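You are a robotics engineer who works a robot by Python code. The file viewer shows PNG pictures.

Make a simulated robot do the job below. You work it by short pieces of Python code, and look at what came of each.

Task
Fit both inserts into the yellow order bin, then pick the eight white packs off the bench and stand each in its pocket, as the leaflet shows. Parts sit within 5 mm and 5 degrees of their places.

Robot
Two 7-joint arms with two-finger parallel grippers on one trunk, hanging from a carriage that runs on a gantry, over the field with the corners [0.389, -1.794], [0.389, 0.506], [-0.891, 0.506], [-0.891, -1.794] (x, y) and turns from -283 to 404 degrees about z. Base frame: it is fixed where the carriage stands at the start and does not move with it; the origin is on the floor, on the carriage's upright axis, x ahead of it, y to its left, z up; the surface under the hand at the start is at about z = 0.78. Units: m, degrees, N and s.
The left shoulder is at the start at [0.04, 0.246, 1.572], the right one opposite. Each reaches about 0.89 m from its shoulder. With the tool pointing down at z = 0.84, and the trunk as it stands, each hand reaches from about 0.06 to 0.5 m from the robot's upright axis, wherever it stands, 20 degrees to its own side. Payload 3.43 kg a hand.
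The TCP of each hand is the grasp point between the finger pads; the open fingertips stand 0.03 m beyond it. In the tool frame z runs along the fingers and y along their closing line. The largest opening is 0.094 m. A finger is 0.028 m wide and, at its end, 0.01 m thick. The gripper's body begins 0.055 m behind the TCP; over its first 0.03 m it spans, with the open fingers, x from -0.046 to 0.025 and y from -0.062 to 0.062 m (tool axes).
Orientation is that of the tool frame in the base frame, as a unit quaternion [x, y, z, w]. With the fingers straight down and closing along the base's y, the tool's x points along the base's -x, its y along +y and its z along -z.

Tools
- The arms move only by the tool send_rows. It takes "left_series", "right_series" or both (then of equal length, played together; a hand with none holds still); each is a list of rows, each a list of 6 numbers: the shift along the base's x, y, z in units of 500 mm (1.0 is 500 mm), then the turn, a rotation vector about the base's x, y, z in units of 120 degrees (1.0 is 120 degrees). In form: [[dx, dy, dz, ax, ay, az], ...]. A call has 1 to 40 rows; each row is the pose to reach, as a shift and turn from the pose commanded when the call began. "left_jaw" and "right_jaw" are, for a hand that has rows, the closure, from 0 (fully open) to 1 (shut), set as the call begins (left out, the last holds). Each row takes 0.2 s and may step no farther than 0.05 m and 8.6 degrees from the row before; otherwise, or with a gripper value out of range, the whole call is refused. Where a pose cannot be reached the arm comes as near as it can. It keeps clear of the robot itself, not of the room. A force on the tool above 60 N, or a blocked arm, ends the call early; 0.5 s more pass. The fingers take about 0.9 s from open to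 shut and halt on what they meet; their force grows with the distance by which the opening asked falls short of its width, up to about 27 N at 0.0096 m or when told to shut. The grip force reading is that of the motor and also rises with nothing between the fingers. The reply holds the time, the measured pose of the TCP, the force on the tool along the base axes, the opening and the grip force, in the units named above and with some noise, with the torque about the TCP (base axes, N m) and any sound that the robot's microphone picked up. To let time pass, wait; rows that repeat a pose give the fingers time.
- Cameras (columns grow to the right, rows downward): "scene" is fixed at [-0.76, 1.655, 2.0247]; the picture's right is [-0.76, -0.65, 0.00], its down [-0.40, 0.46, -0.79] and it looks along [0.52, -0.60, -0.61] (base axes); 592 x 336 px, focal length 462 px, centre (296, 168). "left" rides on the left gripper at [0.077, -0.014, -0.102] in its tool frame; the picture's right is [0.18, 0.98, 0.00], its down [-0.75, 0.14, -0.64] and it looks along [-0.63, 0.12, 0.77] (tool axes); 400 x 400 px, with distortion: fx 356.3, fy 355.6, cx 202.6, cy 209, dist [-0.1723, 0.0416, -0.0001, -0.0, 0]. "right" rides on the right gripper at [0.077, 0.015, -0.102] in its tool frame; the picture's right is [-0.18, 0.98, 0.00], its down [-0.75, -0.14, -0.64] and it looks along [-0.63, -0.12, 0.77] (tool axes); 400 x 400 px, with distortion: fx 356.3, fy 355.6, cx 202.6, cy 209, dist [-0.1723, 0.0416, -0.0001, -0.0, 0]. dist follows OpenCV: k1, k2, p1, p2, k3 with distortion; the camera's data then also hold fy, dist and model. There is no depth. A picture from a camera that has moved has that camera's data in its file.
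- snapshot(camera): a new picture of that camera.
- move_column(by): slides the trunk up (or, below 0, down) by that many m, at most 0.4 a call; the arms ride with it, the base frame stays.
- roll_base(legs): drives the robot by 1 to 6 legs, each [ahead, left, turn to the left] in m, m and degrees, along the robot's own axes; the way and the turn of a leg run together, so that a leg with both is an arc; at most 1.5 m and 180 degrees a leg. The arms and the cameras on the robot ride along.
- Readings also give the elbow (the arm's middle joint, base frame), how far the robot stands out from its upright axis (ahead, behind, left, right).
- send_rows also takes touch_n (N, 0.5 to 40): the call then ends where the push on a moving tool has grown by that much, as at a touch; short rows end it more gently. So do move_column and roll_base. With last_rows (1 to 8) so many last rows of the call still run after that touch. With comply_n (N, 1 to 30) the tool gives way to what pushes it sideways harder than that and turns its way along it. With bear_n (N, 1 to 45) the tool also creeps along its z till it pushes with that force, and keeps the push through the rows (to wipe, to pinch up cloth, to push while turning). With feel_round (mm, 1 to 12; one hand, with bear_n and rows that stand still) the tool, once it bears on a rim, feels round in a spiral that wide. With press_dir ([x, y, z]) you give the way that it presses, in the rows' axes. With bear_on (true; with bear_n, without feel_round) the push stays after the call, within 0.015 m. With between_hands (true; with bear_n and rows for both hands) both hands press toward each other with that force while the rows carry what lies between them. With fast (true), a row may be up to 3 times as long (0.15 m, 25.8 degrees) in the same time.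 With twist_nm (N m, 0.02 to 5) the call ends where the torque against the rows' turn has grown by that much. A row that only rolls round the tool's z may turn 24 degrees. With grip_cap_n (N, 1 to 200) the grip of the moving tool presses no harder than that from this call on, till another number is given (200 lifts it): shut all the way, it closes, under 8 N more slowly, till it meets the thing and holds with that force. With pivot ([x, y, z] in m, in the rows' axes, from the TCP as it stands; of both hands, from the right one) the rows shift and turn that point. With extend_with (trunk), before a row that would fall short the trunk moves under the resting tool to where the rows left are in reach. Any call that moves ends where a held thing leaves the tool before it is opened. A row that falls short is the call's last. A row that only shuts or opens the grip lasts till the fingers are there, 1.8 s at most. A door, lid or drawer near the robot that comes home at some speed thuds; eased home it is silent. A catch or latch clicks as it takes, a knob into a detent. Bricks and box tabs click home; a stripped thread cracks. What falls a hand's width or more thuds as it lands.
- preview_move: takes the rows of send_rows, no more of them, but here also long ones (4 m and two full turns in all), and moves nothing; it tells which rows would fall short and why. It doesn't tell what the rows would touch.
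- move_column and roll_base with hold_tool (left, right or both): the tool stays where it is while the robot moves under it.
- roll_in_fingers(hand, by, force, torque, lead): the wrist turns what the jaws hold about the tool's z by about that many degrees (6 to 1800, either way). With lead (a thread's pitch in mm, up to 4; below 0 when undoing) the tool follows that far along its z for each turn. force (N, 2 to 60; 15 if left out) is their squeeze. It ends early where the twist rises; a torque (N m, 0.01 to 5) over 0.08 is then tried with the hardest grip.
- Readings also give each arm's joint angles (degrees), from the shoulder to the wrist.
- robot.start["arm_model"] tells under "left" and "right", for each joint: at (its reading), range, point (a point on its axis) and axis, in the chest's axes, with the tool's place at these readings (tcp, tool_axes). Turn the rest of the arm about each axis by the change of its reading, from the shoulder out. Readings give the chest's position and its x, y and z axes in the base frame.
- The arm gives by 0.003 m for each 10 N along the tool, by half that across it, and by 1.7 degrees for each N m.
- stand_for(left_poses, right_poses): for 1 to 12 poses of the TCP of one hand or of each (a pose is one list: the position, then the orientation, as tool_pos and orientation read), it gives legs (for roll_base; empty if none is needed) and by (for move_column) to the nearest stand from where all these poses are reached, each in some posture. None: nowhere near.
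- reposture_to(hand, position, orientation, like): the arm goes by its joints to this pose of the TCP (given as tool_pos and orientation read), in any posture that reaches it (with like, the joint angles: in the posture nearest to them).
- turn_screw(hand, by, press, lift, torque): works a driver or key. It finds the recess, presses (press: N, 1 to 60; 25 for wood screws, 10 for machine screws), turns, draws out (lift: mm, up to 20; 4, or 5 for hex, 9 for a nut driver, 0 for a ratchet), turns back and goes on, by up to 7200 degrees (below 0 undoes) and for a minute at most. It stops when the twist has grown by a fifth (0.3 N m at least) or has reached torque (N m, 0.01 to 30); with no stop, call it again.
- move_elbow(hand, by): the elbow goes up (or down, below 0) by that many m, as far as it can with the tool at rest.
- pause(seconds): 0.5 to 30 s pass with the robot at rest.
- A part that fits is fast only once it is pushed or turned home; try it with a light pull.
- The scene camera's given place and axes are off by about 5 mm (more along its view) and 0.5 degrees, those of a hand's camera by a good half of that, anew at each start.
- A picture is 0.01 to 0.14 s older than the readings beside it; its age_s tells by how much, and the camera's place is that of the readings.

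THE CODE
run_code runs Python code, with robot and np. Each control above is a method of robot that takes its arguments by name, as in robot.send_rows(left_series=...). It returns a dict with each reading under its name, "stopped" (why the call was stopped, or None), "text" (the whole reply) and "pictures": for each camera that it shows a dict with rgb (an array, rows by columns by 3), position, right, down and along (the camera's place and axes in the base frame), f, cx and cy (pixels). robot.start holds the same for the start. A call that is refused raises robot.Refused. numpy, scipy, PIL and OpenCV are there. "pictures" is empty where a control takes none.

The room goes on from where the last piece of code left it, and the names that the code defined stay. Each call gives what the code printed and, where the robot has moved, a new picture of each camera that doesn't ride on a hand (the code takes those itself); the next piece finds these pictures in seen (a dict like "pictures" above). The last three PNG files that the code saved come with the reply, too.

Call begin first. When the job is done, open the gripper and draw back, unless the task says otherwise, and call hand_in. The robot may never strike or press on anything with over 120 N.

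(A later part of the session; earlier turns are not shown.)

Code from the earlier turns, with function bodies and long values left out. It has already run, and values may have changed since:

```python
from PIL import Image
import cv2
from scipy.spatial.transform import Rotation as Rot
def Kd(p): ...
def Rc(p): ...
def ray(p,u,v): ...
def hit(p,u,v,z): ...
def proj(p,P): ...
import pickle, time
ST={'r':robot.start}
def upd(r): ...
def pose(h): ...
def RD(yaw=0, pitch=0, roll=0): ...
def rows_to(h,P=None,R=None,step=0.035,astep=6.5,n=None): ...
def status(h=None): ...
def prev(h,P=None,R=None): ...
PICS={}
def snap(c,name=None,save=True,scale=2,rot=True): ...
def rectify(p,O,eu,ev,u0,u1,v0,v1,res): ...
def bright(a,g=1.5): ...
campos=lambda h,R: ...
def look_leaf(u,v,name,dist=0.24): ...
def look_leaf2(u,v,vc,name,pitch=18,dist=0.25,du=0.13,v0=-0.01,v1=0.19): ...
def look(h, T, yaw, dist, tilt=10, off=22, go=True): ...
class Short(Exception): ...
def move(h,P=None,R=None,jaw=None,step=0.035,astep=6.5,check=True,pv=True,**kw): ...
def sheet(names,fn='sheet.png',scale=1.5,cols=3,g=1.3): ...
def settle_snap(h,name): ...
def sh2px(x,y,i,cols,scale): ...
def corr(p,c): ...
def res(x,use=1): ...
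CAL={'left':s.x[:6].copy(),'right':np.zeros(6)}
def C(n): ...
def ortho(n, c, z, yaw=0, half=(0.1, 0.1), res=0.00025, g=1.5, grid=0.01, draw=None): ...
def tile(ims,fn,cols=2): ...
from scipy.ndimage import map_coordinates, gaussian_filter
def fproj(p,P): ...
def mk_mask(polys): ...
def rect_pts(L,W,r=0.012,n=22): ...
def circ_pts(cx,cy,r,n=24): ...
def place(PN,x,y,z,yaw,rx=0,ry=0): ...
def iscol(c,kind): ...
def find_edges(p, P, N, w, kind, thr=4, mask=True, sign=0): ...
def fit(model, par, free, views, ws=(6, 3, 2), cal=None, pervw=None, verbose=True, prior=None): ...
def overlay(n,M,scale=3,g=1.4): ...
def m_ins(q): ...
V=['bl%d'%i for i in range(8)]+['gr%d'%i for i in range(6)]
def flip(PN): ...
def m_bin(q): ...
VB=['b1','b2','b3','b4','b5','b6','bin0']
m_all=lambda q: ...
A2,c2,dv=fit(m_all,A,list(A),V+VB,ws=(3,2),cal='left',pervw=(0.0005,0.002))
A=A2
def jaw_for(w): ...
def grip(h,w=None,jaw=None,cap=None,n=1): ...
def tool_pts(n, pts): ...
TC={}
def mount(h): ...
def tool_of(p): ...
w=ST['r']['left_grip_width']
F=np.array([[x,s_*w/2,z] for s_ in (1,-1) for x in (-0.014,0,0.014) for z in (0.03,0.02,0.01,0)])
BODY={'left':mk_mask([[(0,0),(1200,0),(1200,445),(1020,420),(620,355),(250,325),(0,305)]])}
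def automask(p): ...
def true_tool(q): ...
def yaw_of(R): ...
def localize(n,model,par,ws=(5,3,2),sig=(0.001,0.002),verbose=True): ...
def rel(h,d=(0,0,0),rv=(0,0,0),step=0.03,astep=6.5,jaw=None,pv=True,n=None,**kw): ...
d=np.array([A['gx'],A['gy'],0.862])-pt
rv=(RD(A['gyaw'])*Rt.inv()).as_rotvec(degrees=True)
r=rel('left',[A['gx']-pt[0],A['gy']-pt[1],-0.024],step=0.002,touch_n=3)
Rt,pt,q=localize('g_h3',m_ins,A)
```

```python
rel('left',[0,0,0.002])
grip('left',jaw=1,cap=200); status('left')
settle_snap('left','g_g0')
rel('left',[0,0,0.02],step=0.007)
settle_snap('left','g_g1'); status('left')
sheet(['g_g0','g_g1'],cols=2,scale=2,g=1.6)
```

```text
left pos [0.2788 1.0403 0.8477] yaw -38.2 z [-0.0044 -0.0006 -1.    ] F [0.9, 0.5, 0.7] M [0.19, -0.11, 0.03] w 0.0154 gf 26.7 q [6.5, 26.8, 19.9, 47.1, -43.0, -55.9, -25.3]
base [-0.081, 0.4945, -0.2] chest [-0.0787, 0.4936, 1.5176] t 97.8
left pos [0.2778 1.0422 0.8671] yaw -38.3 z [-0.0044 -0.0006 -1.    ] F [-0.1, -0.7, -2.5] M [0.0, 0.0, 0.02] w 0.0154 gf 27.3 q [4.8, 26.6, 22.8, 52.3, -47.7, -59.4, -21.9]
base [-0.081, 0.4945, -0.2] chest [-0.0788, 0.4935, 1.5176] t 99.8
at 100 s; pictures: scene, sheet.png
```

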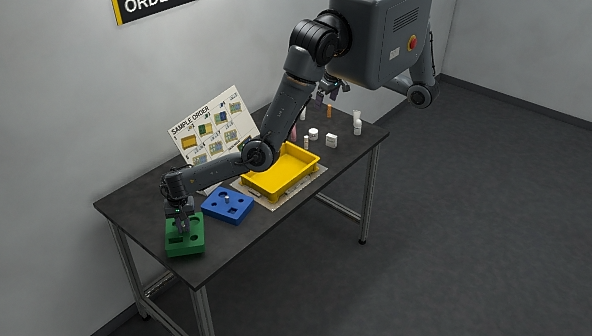

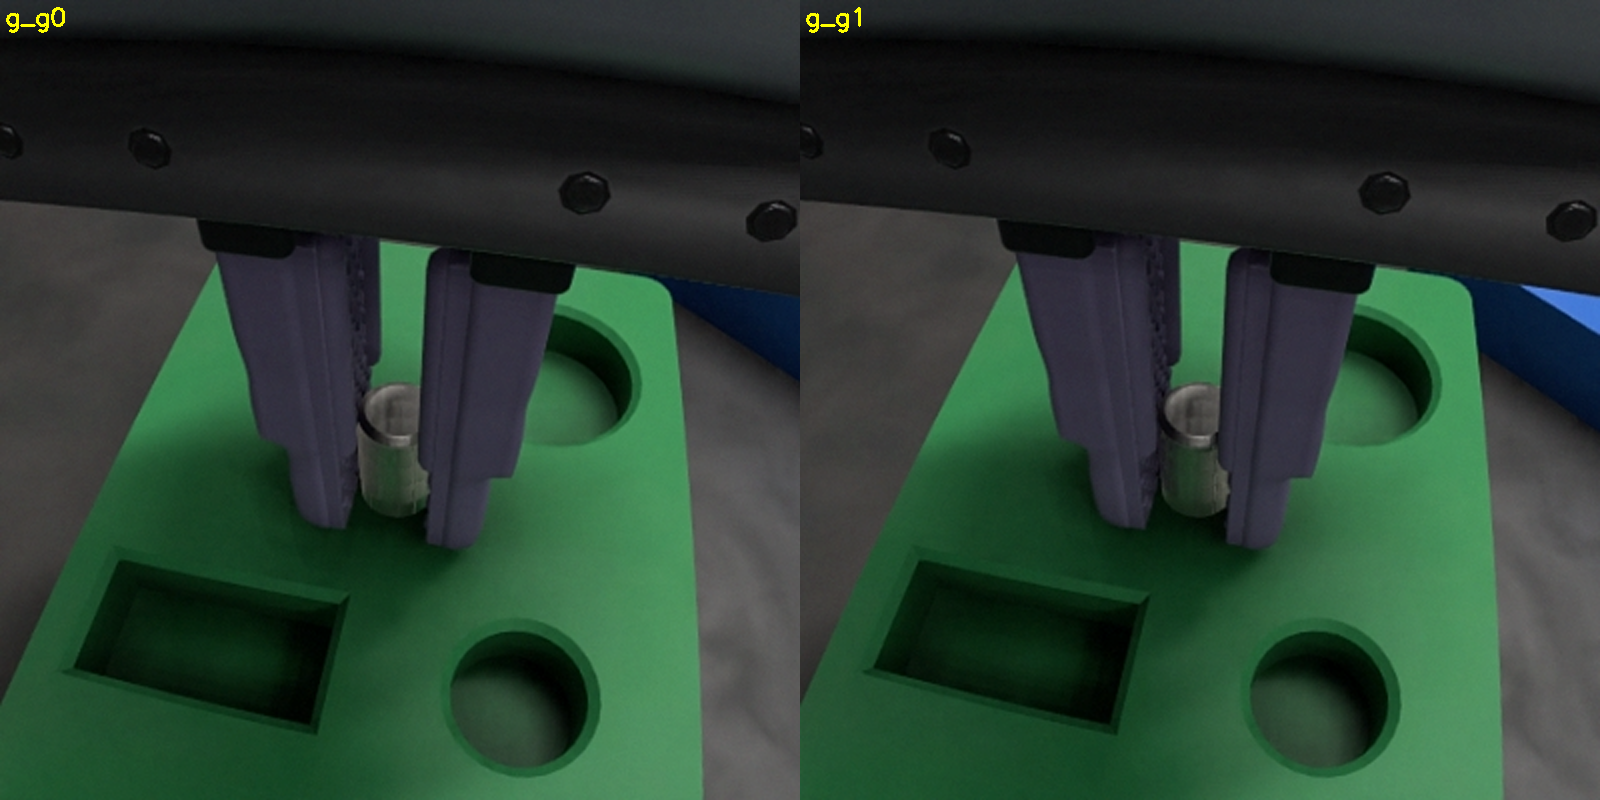

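```python
rel('left',[0,0,0.085],step=0.02)
move('left',[0.269,0.85,0.955],RD(0),step=0.025,astep=4)
move('left',[A['cx'],A['cy']+0.066,0.95],RD(0),step=0.025,astep=4)
settle_snap('left','g_o'); status('left')
PK={'g':[(0.041,-0.031,0.024),(0.041,0.031,0.015),(-0.041,-0.031,0.015)],'b':[(0.041,-0.031,0.019),(0.041,0.031,0.012),(-0.041,-0.031,0.012)]}
def m_one(k):
    col={'g':'green','b':'blue'}[k]
    def m(q):
        a=(q['x'],q['y'],q['z'],q['yaw'],q.get('rx',0),q.get('ry',0))
        return [place(rect_pts(0.1641,0.1311,n=40),*a)+(col,1)]+[place(flip(circ_pts(*c)),*a)+(col,0.5) for c in PK[k]]
    return m
Rt,pt,q=localize('g_o',m_bin,A)
Rt0,pt0=true_tool(C('g_o'))
G=dict(x=pt0[0],y=pt0[1],z=pt0[2]-0.0345,yaw=yaw_of(Rt0),rx=0,ry=0)
G,_,_=fit(m_one('g'),G,list(G),['g_o'],ws=(4,2,1.5),prior={'rx':(0,0.005),'ry':(0,0.005)})
print('insert - tool',np.array([G['x'],G['y'],G['z']])-pt0,G['yaw']-yaw_of(Rt0))
Image.fromarray(overlay('g_o',m_bin(A)+m_one('g')(G),3,1.4)).save('a.png')
```

```text
OFF by [-0.0017 -0.0037  0.0007]
left pos [0.2714 0.6243 0.9496] yaw 0.0 z [ 0.002  0.002 -1.   ] F [0.9, 0.3, -3.6] M [0.01, -0.01, -0.03] w 0.0154 gf 26.6 q [-8.1, 3.1, -14.0, 97.5, -32.2, -88.4, 46.6]
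base [-0.081, 0.4945, -0.2] chest [-0.0788, 0.4936, 1.518] t 106.4
n 8 med|r| 0.49 {} 
tool [0.2718 0.6251 0.949 ] yaw -0.04 z [ 0.0019  0.0022 -1.    ] dv mm [-0.0624  0.5018 -0.0795]
n 98 med|r| 0.10 {'x': 0.2724, 'y': 0.6254, 'z': 0.9137, 'yaw': -0.0638, 'rx': 0.0039, 'ry': -0.0042} 
insert - tool [ 0.001   0.0002 -0.0348] -0.014716322721105096
at 106 s; pictures: scene, a.png
```

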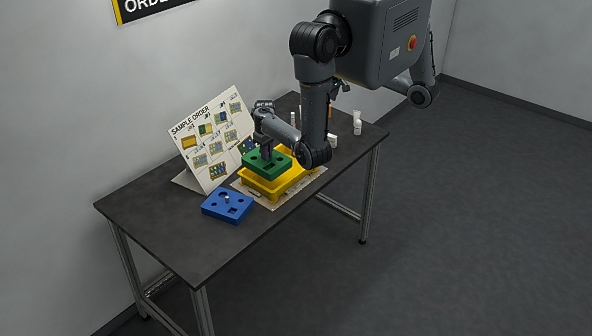

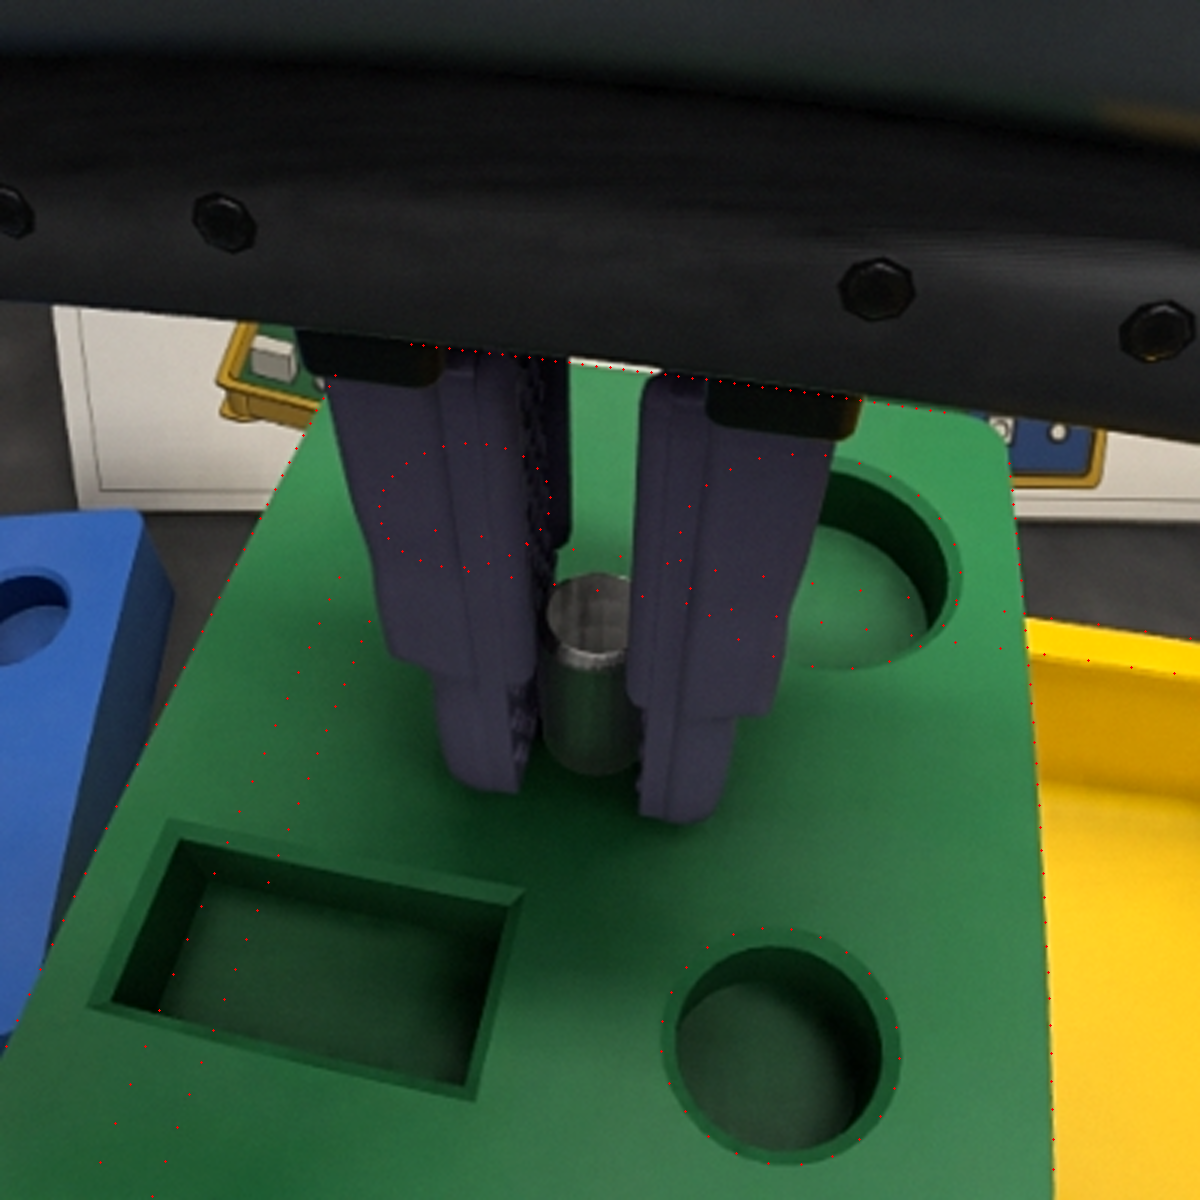

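```python
def est(h,n='tmp'):
    p=settle_snap(h,n); Rt,pt=true_tool(C(n)); p2,R2=pose(h)
    return 0.6*pt+0.4*p2, Rot.concatenate([Rt,R2]).mean()
tgt=np.array([A['cx']-0.001,A['cy']+0.0663])
rel('left',[tgt[0]-0.2716,tgt[1]-0.6248,-0.03],step=0.015)
pt,Rt=est('left','g_o2'); print(pt,yaw_of(Rt))
r=rel('left',[(tgt[0]-pt[0])*.7,(tgt[1]-pt[1])*.7,-0.035],step=0.005,touch_n=4)
pt,Rt=est('left','g_o3'); print(pt,yaw_of(Rt)); status('left')
Image.fromarray(overlay('g_o3',m_bin(A),2,1.4)).save('a.png')
```

```text
[0.2671 0.6208 0.92  ] 0.09079350736286648
[0.2669 0.6234 0.8861] 0.0625033044216208
left pos [0.2662 0.6237 0.886 ] yaw 0.0 z [ 0.002  0.002 -1.   ] F [1.0, -0.3, -2.4] M [0.02, -0.03, -0.02] w 0.0154 gf 27.1 q [-4.7, 8.4, -22.0, 86.0, -26.7, -77.1, 49.0]
base [-0.081, 0.4945, -0.2] chest [-0.0788, 0.4936, 1.518] t 110.3
at 110 s; pictures: scene, a.png
```

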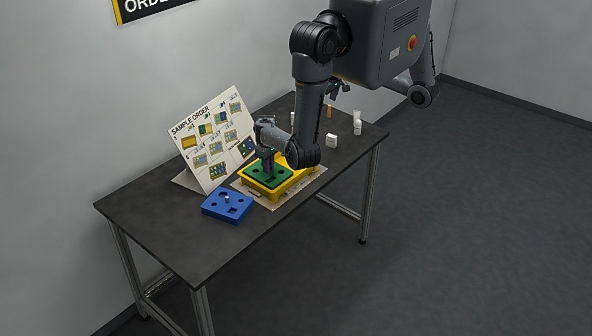

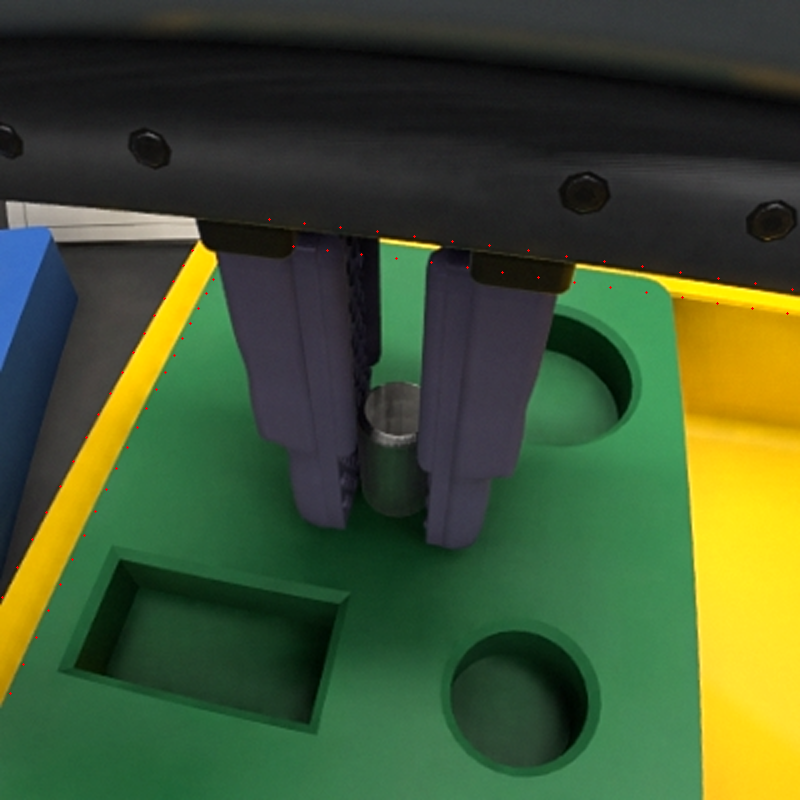

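```python
r=rel('left',[0.0005,0,-0.038],step=0.003,touch_n=6)
pt,Rt=est('left','g_o4'); print(pt,yaw_of(Rt)); status('left')
Image.fromarray(overlay('g_o4',m_bin(A),2,1.4)).save('a.png')
```

```text
STOPPED: stopped in row 12 (left hand): the force on the tool changed by as much as was asked; the commanded pose now lies on the row's line, as far along as the tool got
[0.2666 0.624  0.8565] 0.04819175205283584
left pos [0.2662 0.6241 0.857 ] yaw 0.0 z [ 0.002  0.002 -1.   ] F [-0.2, 0.8, -2.7] M [0.01, 0.05, -0.02] w 0.0154 gf 27.1 q [-1.9, 10.0, -25.8, 79.6, -26.2, -71.6, 51.6]
base [-0.081, 0.4945, -0.2] chest [-0.0788, 0.4936, 1.5176] t 113.8
at 114 s; pictures: scene, a.png
```

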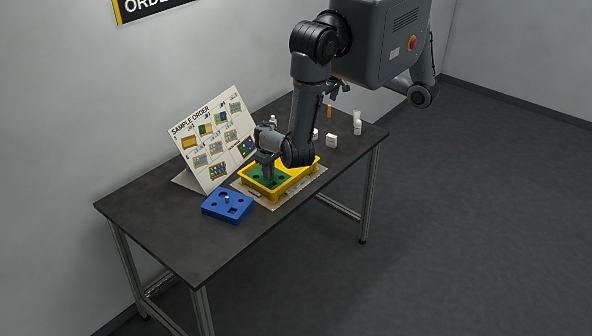

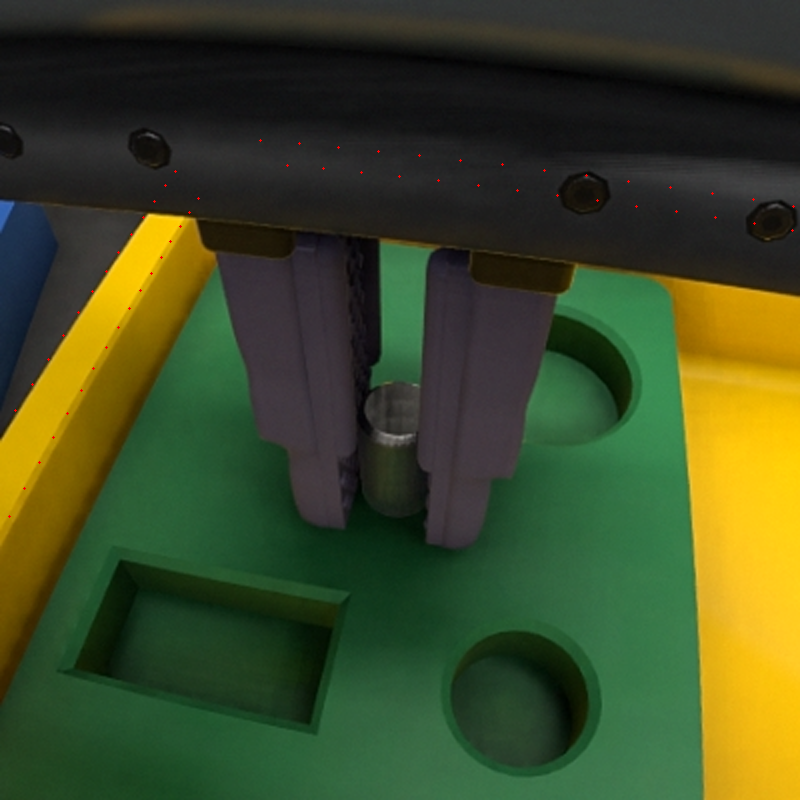

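```python
for i in range(4):
    rel('left',[0,0,-0.001]); r=upd(robot.pause(seconds=0.6)); print(r['left_tool_pos'],r['left_wrist_force'],r['left_moment'])
    if r['left_wrist_force'][2]>0.5: break
```

```text
[0.2662, 0.624, 0.8568] [0.3, 0.3, -2.0] [-0.1, 0.14, 0.01]
[0.2663, 0.624, 0.8567] [0.1, 1.1, 4.7] [-0.16, 0.29, -0.08]
at 116 s; pictures: scene
```

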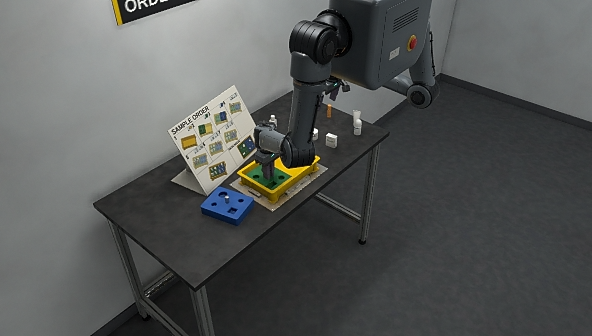

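```python
grip('left',0.04)
rel('left',[0,0,0.06],step=0.015)
grip('left',0.094)
move('left',[0.23,0.60,0.98],RD(-10)); settle_snap('left','gi0')
move('left',[0.27,0.66,0.98],RD(-70)); settle_snap('left','gi1')
def m_gb(q):
    return m_bin(q)+m_one('g')(dict(x=q['gx'],y=q['gy'],z=q['gz'],yaw=q['gyaw'],rx=q['grx'],ry=q['gry']))
A.update(gx=0.268,gy=0.624,gz=0.821,gyaw=0,grx=0,gry=0)
A,_,dv=fit(m_gb,A,['gx','gy','gz','gyaw','grx','gry'],['gi0','gi1'],ws=(4,2,2),pervw=(0.001,0.002)); print(dv)
tile([overlay(n,m_gb(A),2,1.2) for n in ['gi0','gi1']],'a.png')
```

```text
OFF by [ 0.0005  0.0023 -0.0038]
n 522 med|r| 0.11 {'gx': 0.2671, 'gy': 0.6247, 'gz': 0.8216, 'gyaw': 0.0262, 'grx': -0.0043, 'gry': -0.0028} 
[[ 0.0014 -0.0003  0.0001 -0.0008  0.0002 -0.0016]
 [ 0.0012 -0.0005  0.0002 -0.0006  0.0024  0.0011]]
at 123 s; pictures: scene, a.png
```

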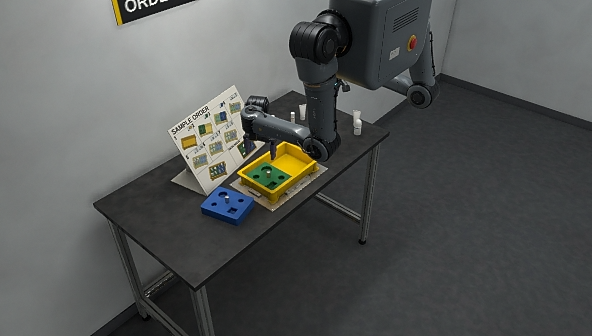

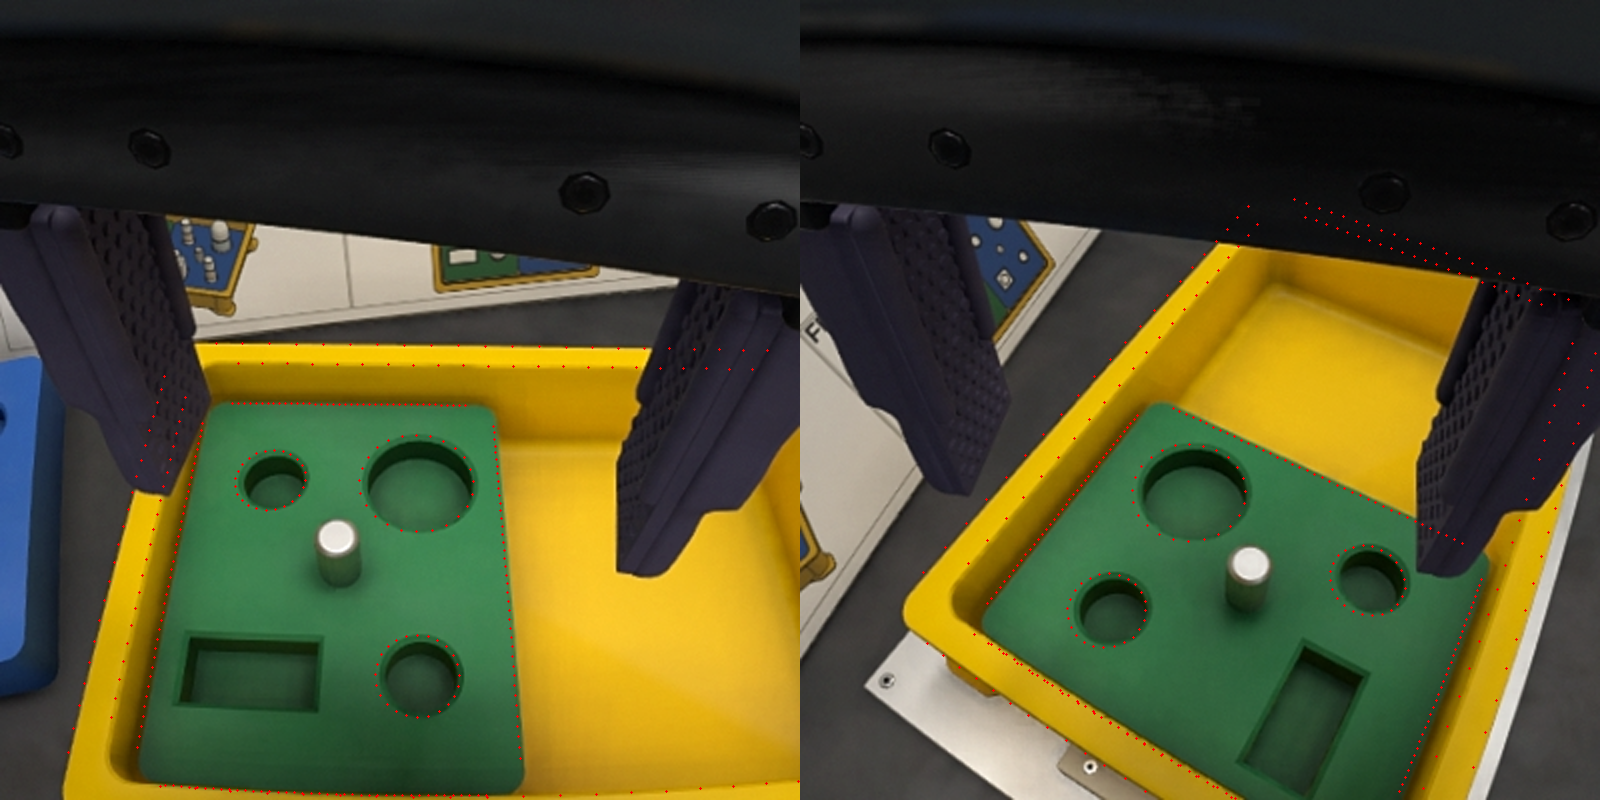

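```python
t0=time.time()
A.update(g0x=0.28,g0y=1.0411,g0yaw=-38.18)
def m_all2(q):
    return m_bin(q)+[place(rect_pts(q['L'],q['W']),q['bx'],q['by'],q['z'],q['byaw'])+('blue',1),place(rect_pts(q['L'],q['W']),q['g0x'],q['g0y'],q['z'],q['g0yaw'])+('green',1),place(rect_pts(q['L'],q['W']),q['gx'],q['gy'],q['gz'],q['gyaw'])+('green',1)]
fr=['L','W','z','bx','by','byaw','g0x','g0y','g0yaw','gx','gy','gz','gyaw','cx','cy','rz','cyaw','oL','oW','iL','iW']
VV=V+VB+['gi0','gi1','g_h','g_h2']
A3,c3,dv=fit(m_all2,A,fr,VV,ws=(3,2),cal='left',pervw=(0.0006,0.0015))
print(np.round(dv[:,:3]*1000,1).T); print(time.time()-t0)
```

```text
n 2707 med|r| 0.08 {'L': 0.1642, 'W': 0.1312, 'z': 0.8139, 'bx': 0.2893, 'by': 0.8305, 'byaw': 15.2321, 'g0x': 0.2802, 'g0y': 1.0414, 'g0yaw': -38.2221, 'gx': 0.267, 'gy': 0.6243, 'gz': 0.8214, 'gyaw': -0.0075, 'cx': 0.2686, 'cy': 0.5561, 'rz': 0.8412, 'cyaw': -0.0904, 'oL': 0.1988, 'oW': 0.2991, 'iL': 0.1747, 'iW': 0.2747} (array([ 0.0014, -0.0035, -0.0024]), array([-0.0706, -0.1312, -0.0456]))
[[ 0.2 -0.3  0.1  0.3 -0.3  0.5  0.   0.1 -0.4 -0.4 -0.2 -0.5  0.4  0.6 -0.5  0.3  0.2 -0.1 -0.4  0.2 -0.7  1.   1.  -0.5 -0.4]
 [ 0.9 -0.2  0.3  0.7 -0.7 -0.1  0.3  0.4 -0.4  0.8  0.6  0.3 -1.1  0.5 -0.1  0.3 -0.1 -0.2 -0.6 -0.2 -1.  -0.1 -0.3  0.1 -0.4]
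 [-0.2 -0.2  0.3 -0.5  0.7  0.7 -0.6  0.5  1.1  0.3 -1.2 -0.2  0.1 -0.2  0.7  0.7 -0.4 -0.3 -0.2 -0.7 -0.2  0.2  0.5 -0.5 -0.5]]
31.724014043807983
at 123 s; pictures: none, as the robot has not moved
```

```python
A=A3; CAL['left']=c3.copy(); A['grx']=A['gry']=0
def goto_vis(h,P,R,model,par,name='tmp',tol=0.0005,it=2):
    # correct the tool pose by the picture
    for i in range(it):
        settle_snap(h,name); Rt,pt,q=localize(name,model,par,verbose=False)
        d=np.array(P)-pt; rv=(R*Rt.inv()).as_rotvec(degrees=True); print(' vis err mm',d*1000,'deg',rv)
        if np.linalg.norm(d)<tol and np.linalg.norm(rv)<0.3: break
        rel(h,d,rv)
move('left',[A['gx'],A['gy'],0.91],RD(0),jaw=jaw_for(0.035))
goto_vis('left',[A['gx'],A['gy'],0.91],RD(0),m_gb,A,it=1)
rel('left',[0,0,-0.04],step=0.015)
goto_vis('left',[A['gx'],A['gy'],0.87],RD(0),m_gb,A,it=1)
rel('left',[0,0,-0.014],step=0.004,touch_n=4)
grip('left',jaw=1); status('left')
rel('left',[0,0,0.003])
rel('left',[0.0016,-0.002,0])
pt,Rt=est('left','g_o5'); print(pt); status('left')
def setdown(h,n=8,f=0.3,dz=0.001):
    for i in range(n):
        rel(h,[0,0,-dz],pv=False); r=upd(robot.pause(seconds=0.5)); print('  ',r[h+'_tool_pos'],r[h+'_wrist_force'],r[h+'_moment'])
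        if r[h+'_wrist_force'][2]>f: return True
    return False
if setdown('left'):
    grip('left',0.04); rel('left',[0,0,0.06],step=0.015); grip('left',0.094)
    move('left',[0.23,0.60,0.98],RD(-10)); settle_snap('left','gi0')
    move('left',[0.27,0.66,0.98],RD(-70)); settle_snap('left','gi1')
    A,_,dv=fit(m_gb,A,['gx','gy','gz','gyaw','grx','gry'],['gi0','gi1'],ws=(4,2,2),pervw=(0.001,0.002)); print(dv)
    tile([overlay(n,m_gb(A),2,1.2) for n in ['gi0','gi1']],'a.png')
```

```text
vis err mm [ 1.3579  0.8071 -1.0627] deg [-0.0755 -0.3582  0.2102]
 vis err mm [0.5249 0.9617 2.3601] deg [ 0.1     0.1255 -0.1636]
left pos [0.2663 0.6239 0.8587] yaw -0.0 z [ 0.002 -0.002 -1.   ] F [-0.4, 0.7, -0.3] M [-0.01, 0.09, 0.01] w 0.0153 gf 26.8 q [-3.0, 8.7, -24.5, 80.1, -22.2, -72.4, 46.6]
base [-0.081, 0.4945, -0.2] chest [-0.079, 0.494, 1.5193] t 131.4
[0.2693 0.6226 0.8601]
left pos [0.2701 0.6227 0.86  ] yaw -0.0 z [ 0.002 -0.002 -1.   ] F [-0.1, 0.4, -3.6] M [0.04, 0.0, 0.01] w 0.0152 gf 27.4 q [-2.7, 8.4, -24.5, 80.0, -22.2, -72.6, 46.5]
base [-0.081, 0.4945, -0.2] chest [-0.0791, 0.494, 1.5193] t 132.9
   [0.2701, 0.6228, 0.86] [-0.4, -0.9, -3.1] [0.06, 0.01, 0.0]
   [0.2692, 0.6223, 0.8584] [-0.3, -0.3, -3.2] [0.03, 0.06, 0.03]
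   [0.2693, 0.6223, 0.8581] [0.4, 0.4, 0.6] [-0.1, 0.14, -0.09]
n 557 med|r| 0.07 {'gx': 0.2693, 'gy': 0.6222, 'gz': 0.8213, 'gyaw': -0.0925, 'grx': 0.0028, 'gry': -0.0009} 
[[ 0.0001 -0.0002  0.0011  0.0003 -0.0006  0.0021]
 [ 0.     -0.0007  0.0013  0.0007 -0.0002  0.0016]]
at 144 s; pictures: scene, a.png
```

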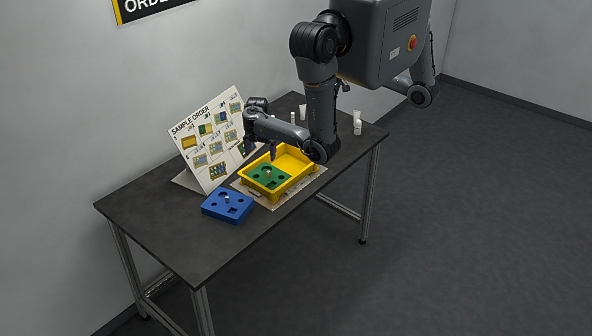

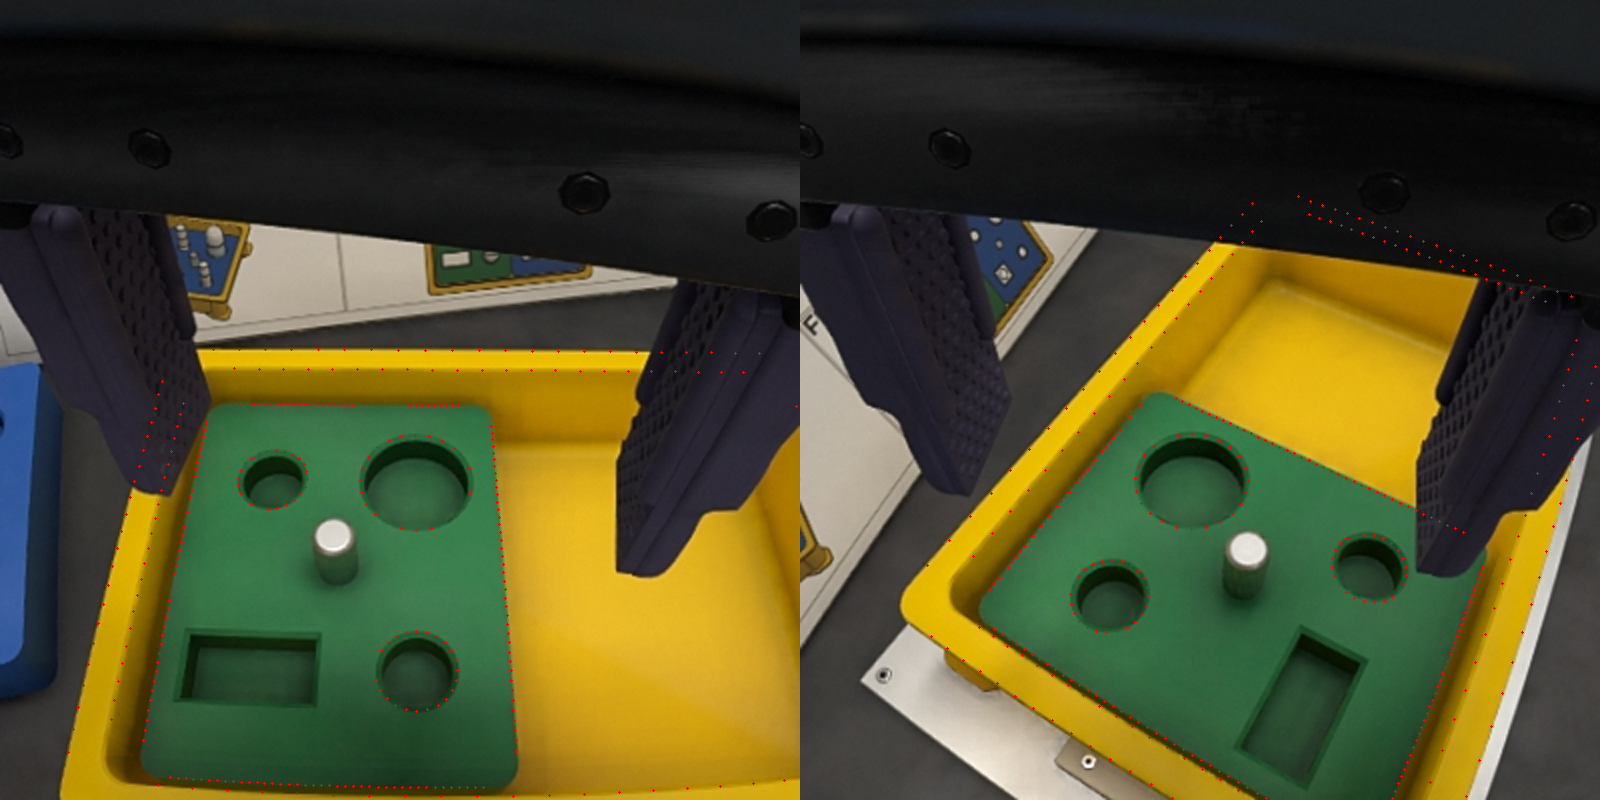

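```python
A['grx']=A['gry']=0
def m_blue0(q): return m_bin(q)+m_one('b')(dict(x=q['bx'],y=q['by'],z=q['z'],yaw=q['byaw']))
move('left',[A['bx'],A['by'],0.97],RD(A['byaw']),jaw=jaw_for(0.035))
move('left',[A['bx'],A['by'],0.905],RD(A['byaw']))
goto_vis('left',[A['bx'],A['by'],0.905],RD(A['byaw']),m_blue0,A,it=1)
rel('left',[0,0,-0.04],step=0.015)
goto_vis('left',[A['bx'],A['by'],0.865],RD(A['byaw']),m_blue0,A,it=1)
rel('left',[0,0,-0.016],step=0.004,touch_n=4)
settle_snap('left','b_g0')
grip('left',jaw=1); status('left')
rel('left',[0,0,0.02],step=0.007)
settle_snap('left','b_g1'); status('left')
sheet(['b_g0','b_g1'],cols=2,scale=2,g=1.4)
```

```text
vis err mm [ 2.086 -0.368  0.705] deg [0.175  0.0258 0.1827]
 vis err mm [-1.0509  0.1975  0.184 ] deg [ 0.2245  0.0754 -0.3246]
left pos [0.2895 0.8309 0.8487] yaw 15.1 z [-0.0042  0.0015 -1.    ] F [0.1, 0.3, 0.4] M [0.13, -0.12, -0.07] w 0.0154 gf 27.1 q [-4.7, 6.5, 10.6, 75.6, -22.2, -71.1, 26.0]
base [-0.081, 0.4945, -0.2] chest [-0.0783, 0.4936, 1.5171] t 153.3
left pos [0.2879 0.8296 0.8712] yaw 15.1 z [-0.0042  0.0015 -1.    ] F [-0.1, -1.2, -3.3] M [-0.01, 0.03, 0.01] w 0.0154 gf 27.0 q [-6.1, 5.1, 12.7, 80.8, -24.0, -74.9, 26.1]
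base [-0.081, 0.4945, -0.2] chest [-0.0784, 0.4935, 1.5171] t 154.8
at 155 s; pictures: scene, sheet.png
```

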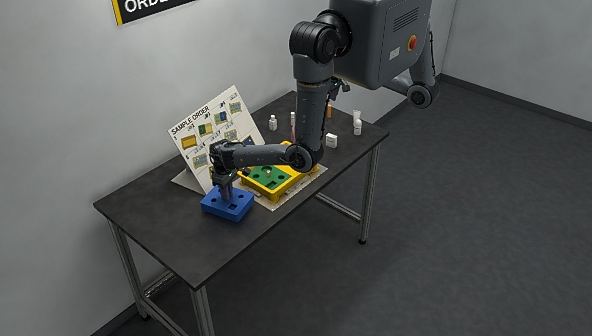

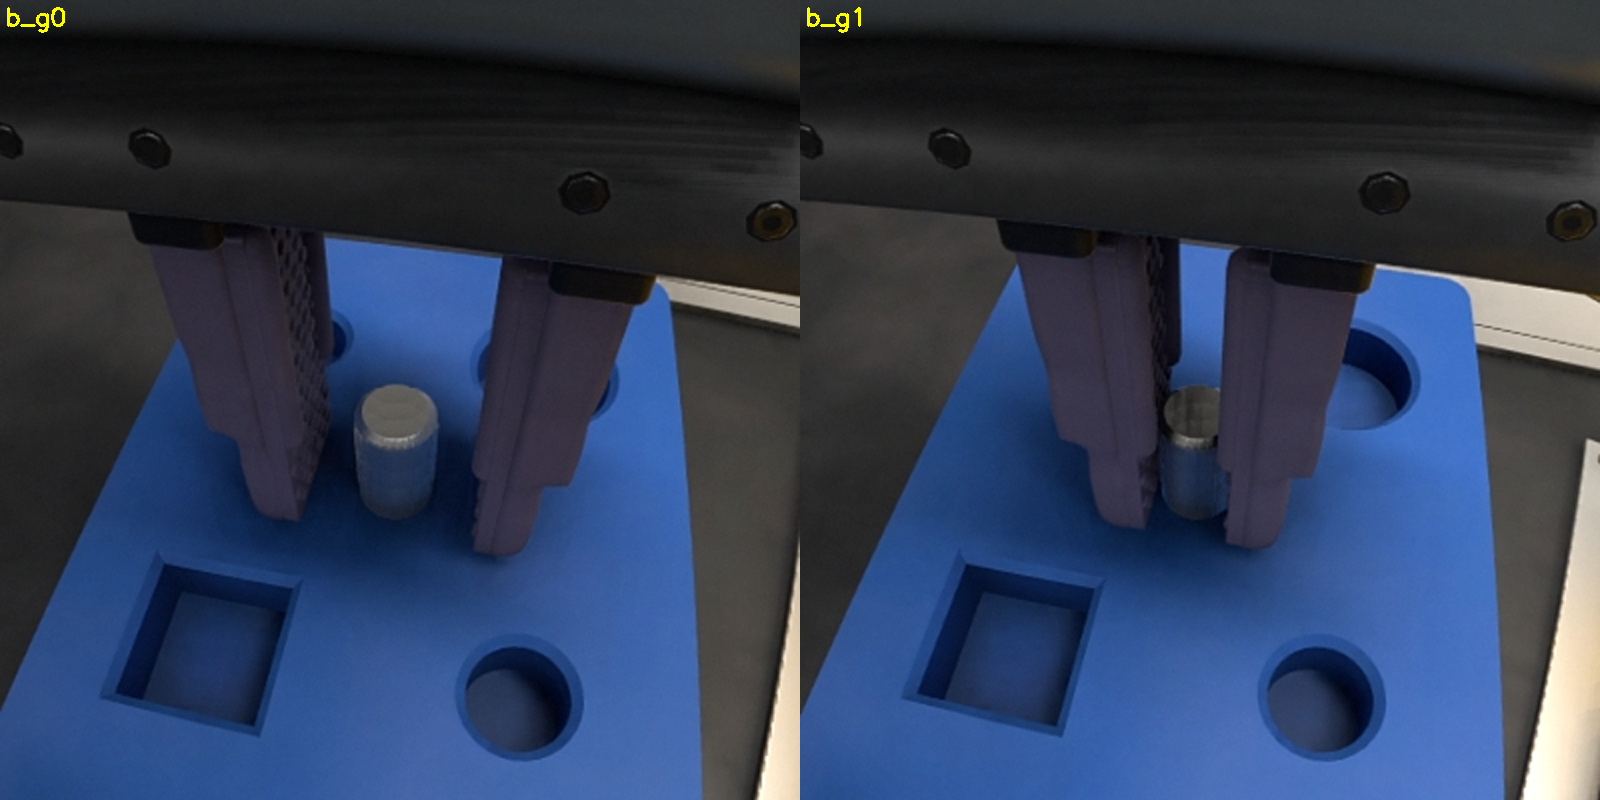

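```python
rel('left',[0,0,0.085],step=0.02)
move('left',[0.269,0.76,0.955],RD(0),step=0.025,astep=4)
upd(robot.roll_base(legs=[[0,-0.24,0]])); status()
move('left',[A['cx'],A['cy']-0.068,0.93],RD(0),step=0.015,astep=4)
settle_snap('left','b_o'); status('left')
def held_insert(n,k):
    Rt,pt,q=localize(n,m_gb,A)
    Rt0,pt0=true_tool(C(n))
    G=dict(x=pt0[0],y=pt0[1],z=pt0[2]-0.0345,yaw=yaw_of(Rt0),rx=0,ry=0)
    G,_,_=fit(m_one(k),G,list(G),[n],ws=(4,2,1.5),prior={'rx':(0,0.005),'ry':(0,0.005)})
    off=np.array([G['x'],G['y'],G['z']])-pt0; dy=G['yaw']-yaw_of(Rt0)
    print('insert - tool',off,dy,' => insert at',pt+off,yaw_of(Rt)+dy)
    return pt+off,yaw_of(Rt)+dy,G
X,yw,G=held_insert('b_o','b')
Image.fromarray(overlay('b_o',m_gb(A)+m_one('b')(G),3,1.4)).save('a.png')
```

```text
left pos [0.2716 0.5236 0.955 ] yaw -0.1 z [ 0.     0.002 -1.   ] F [-0.8, -0.1, -3.7] M [-0.01, 0.01, 0.02] w 0.0154 gf 26.4 q [-12.1, -1.6, 10.5, 101.5, -32.5, -89.1, 22.0]
right pos [0.2487 0.0448 1.0434] yaw -0.4 z [ 0.2089 -0.0086 -0.9779] F [0.5, 0.4, -0.1] M [-0.02, 0.02, -0.06] w 0.094 gf 0.1 q [-23.4, 3.7, -3.7, 124.1, -16.8, -88.4, 21.8]
base [-0.0795, 0.2635, -0.3] chest [-0.0792, 0.2588, 1.5183] t 159.7
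left pos [0.2675 0.4874 0.9298] yaw -0.2 z [ 0.002 -0.    -1.   ] F [-0.8, 0.0, -2.8] M [0.02, 0.03, 0.0] w 0.0154 gf 27.0 q [-12.4, 2.4, 1.2, 97.8, -28.4, -84.8, 27.8]
base [-0.0795, 0.2631, -0.3] chest [-0.0792, 0.2584, 1.5183] t 161.2
n 55 med|r| 0.11 {} 
tool [0.2679 0.4901 0.9297] yaw -0.10 z [ 0.0018  0.0027 -1.    ] dv mm [ 1.5793 -0.0532  0.0007]
n 98 med|r| 0.06 {'x': 0.2687, 'y': 0.4884, 'z': 0.8946, 'yaw': 0.0857, 'rx': 0.0002, 'ry': -0.0058} 
insert - tool [ 0.0005  0.0001 -0.0352] 0.20395193091965452  => insert at [0.2683 0.4901 0.8945] 0.10247378847867936
at 161 s; pictures: scene, a.png
```

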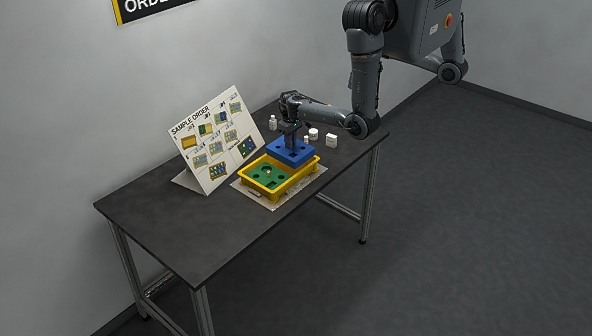

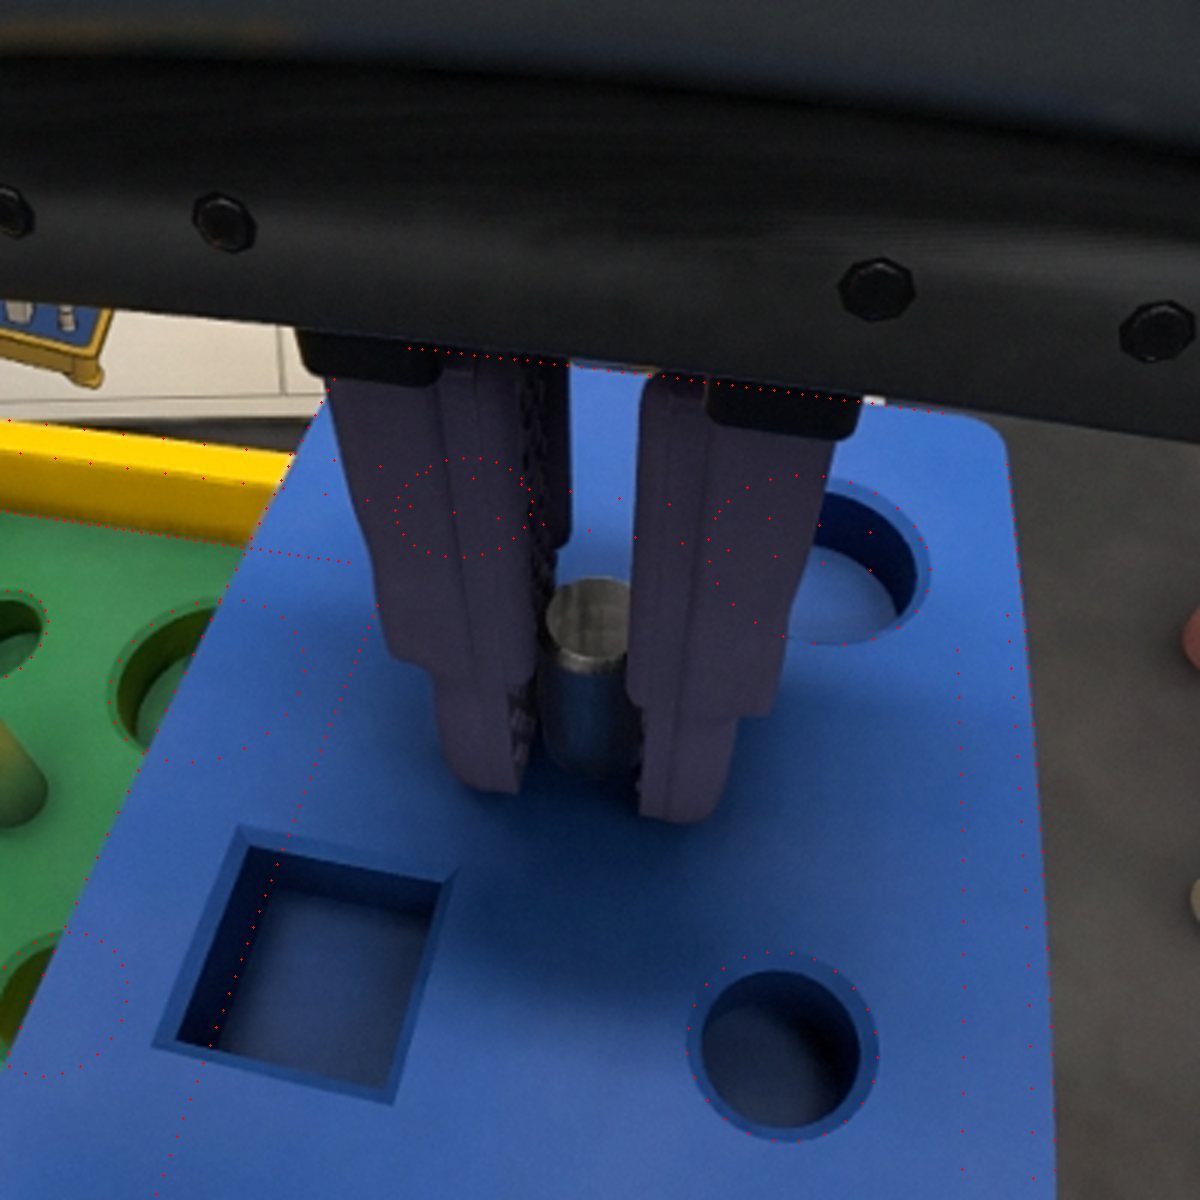

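```python
rel('left',[0.0003,-0.001,-0.032],rv=[0,0,-0.15],step=0.004,touch_n=4)
settle_snap('left','b_o2'); status('left')
X,yw,G=held_insert('b_o2','b')
Image.fromarray(overlay('b_o2',m_gb(A),2,1.4)).save('a.png')
```

```text
left pos [0.2678 0.4854 0.8986] yaw -0.2 z [ 0.002  0.002 -1.   ] F [0.5, 0.8, -3.2] M [0.0, 0.0, -0.04] w 0.0154 gf 26.5 q [-11.1, 5.4, -2.7, 91.8, -25.7, -79.3, 29.1]
base [-0.0795, 0.2631, -0.3] chest [-0.0792, 0.2584, 1.5183] t 163.9
n 81 med|r| 0.10 {} 
tool [0.2685 0.4856 0.898 ] yaw -0.22 z [ 0.0019  0.0015 -1.    ] dv mm [-0.5361 -0.854  -0.68  ]
n 98 med|r| 0.08 {'x': 0.2699, 'y': 0.4866, 'z': 0.8628, 'yaw': 0.0668, 'rx': 0.0014, 'ry': -0.0047} 
insert - tool [ 0.0005  0.0002 -0.0353] 0.19985928598138003  => insert at [0.2689 0.4858 0.8627] -0.0248668214768141
at 164 s; pictures: scene, a.png
```

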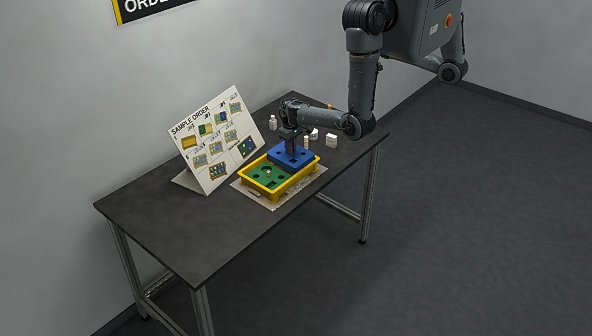

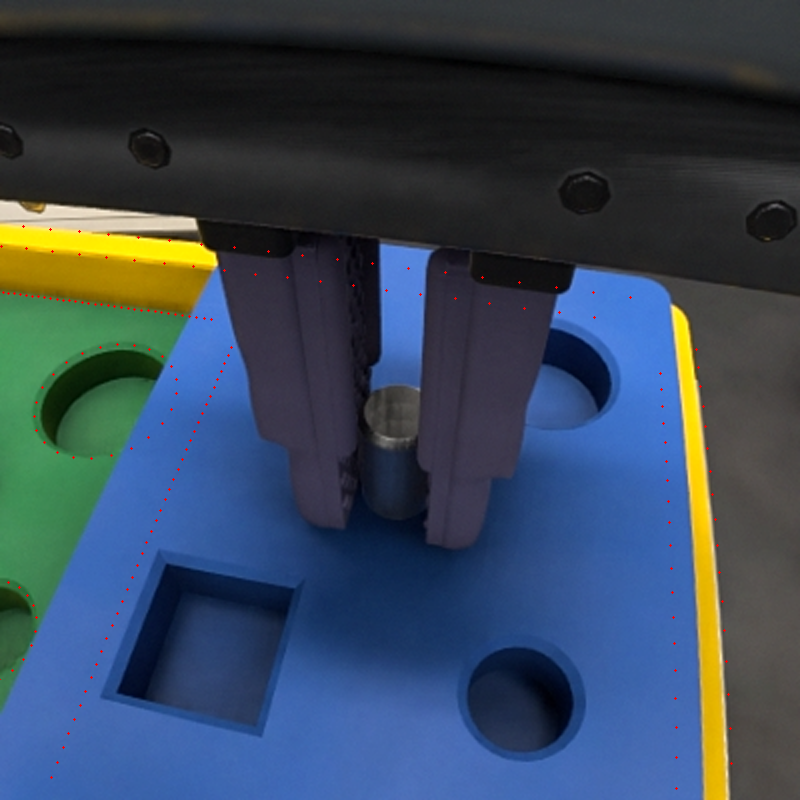

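```python
rel('left',[0,0.0025,0])
rel('left',[0,0,-0.02],step=0.003,touch_n=4)
settle_snap('left','b_o3'); status('left')
X,yw,G=held_insert('b_o3','b')
Image.fromarray(overlay('b_o3',m_gb(A),2,1.4)).save('a.png')
```

```text
left pos [0.27   0.4899 0.8778] yaw -0.2 z [ 0.002 -0.    -1.   ] F [-0.1, -1.3, -2.2] M [-0.01, -0.01, 0.0] w 0.0154 gf 27.8 q [-10.0, 6.8, -4.1, 87.5, -24.3, -75.7, 29.0]
base [-0.0795, 0.2631, -0.3] chest [-0.0792, 0.2584, 1.5183] t 166.7
n 86 med|r| 0.17 {} 
tool [0.2682 0.4892 0.8782] yaw -0.17 z [ 0.0007  0.0027 -1.    ] dv mm [ 0.1298 -0.8703  0.6438]
n 97 med|r| 0.05 {'x': 0.269, 'y': 0.4891, 'z': 0.8442, 'yaw': 0.0172, 'rx': 0.0002, 'ry': -0.0052} 
insert - tool [ 0.0004  0.0001 -0.0352] 0.16117517122724107  => insert at [0.2687 0.4893 0.8431] -0.007744148287402358
at 167 s; pictures: scene, a.png
```

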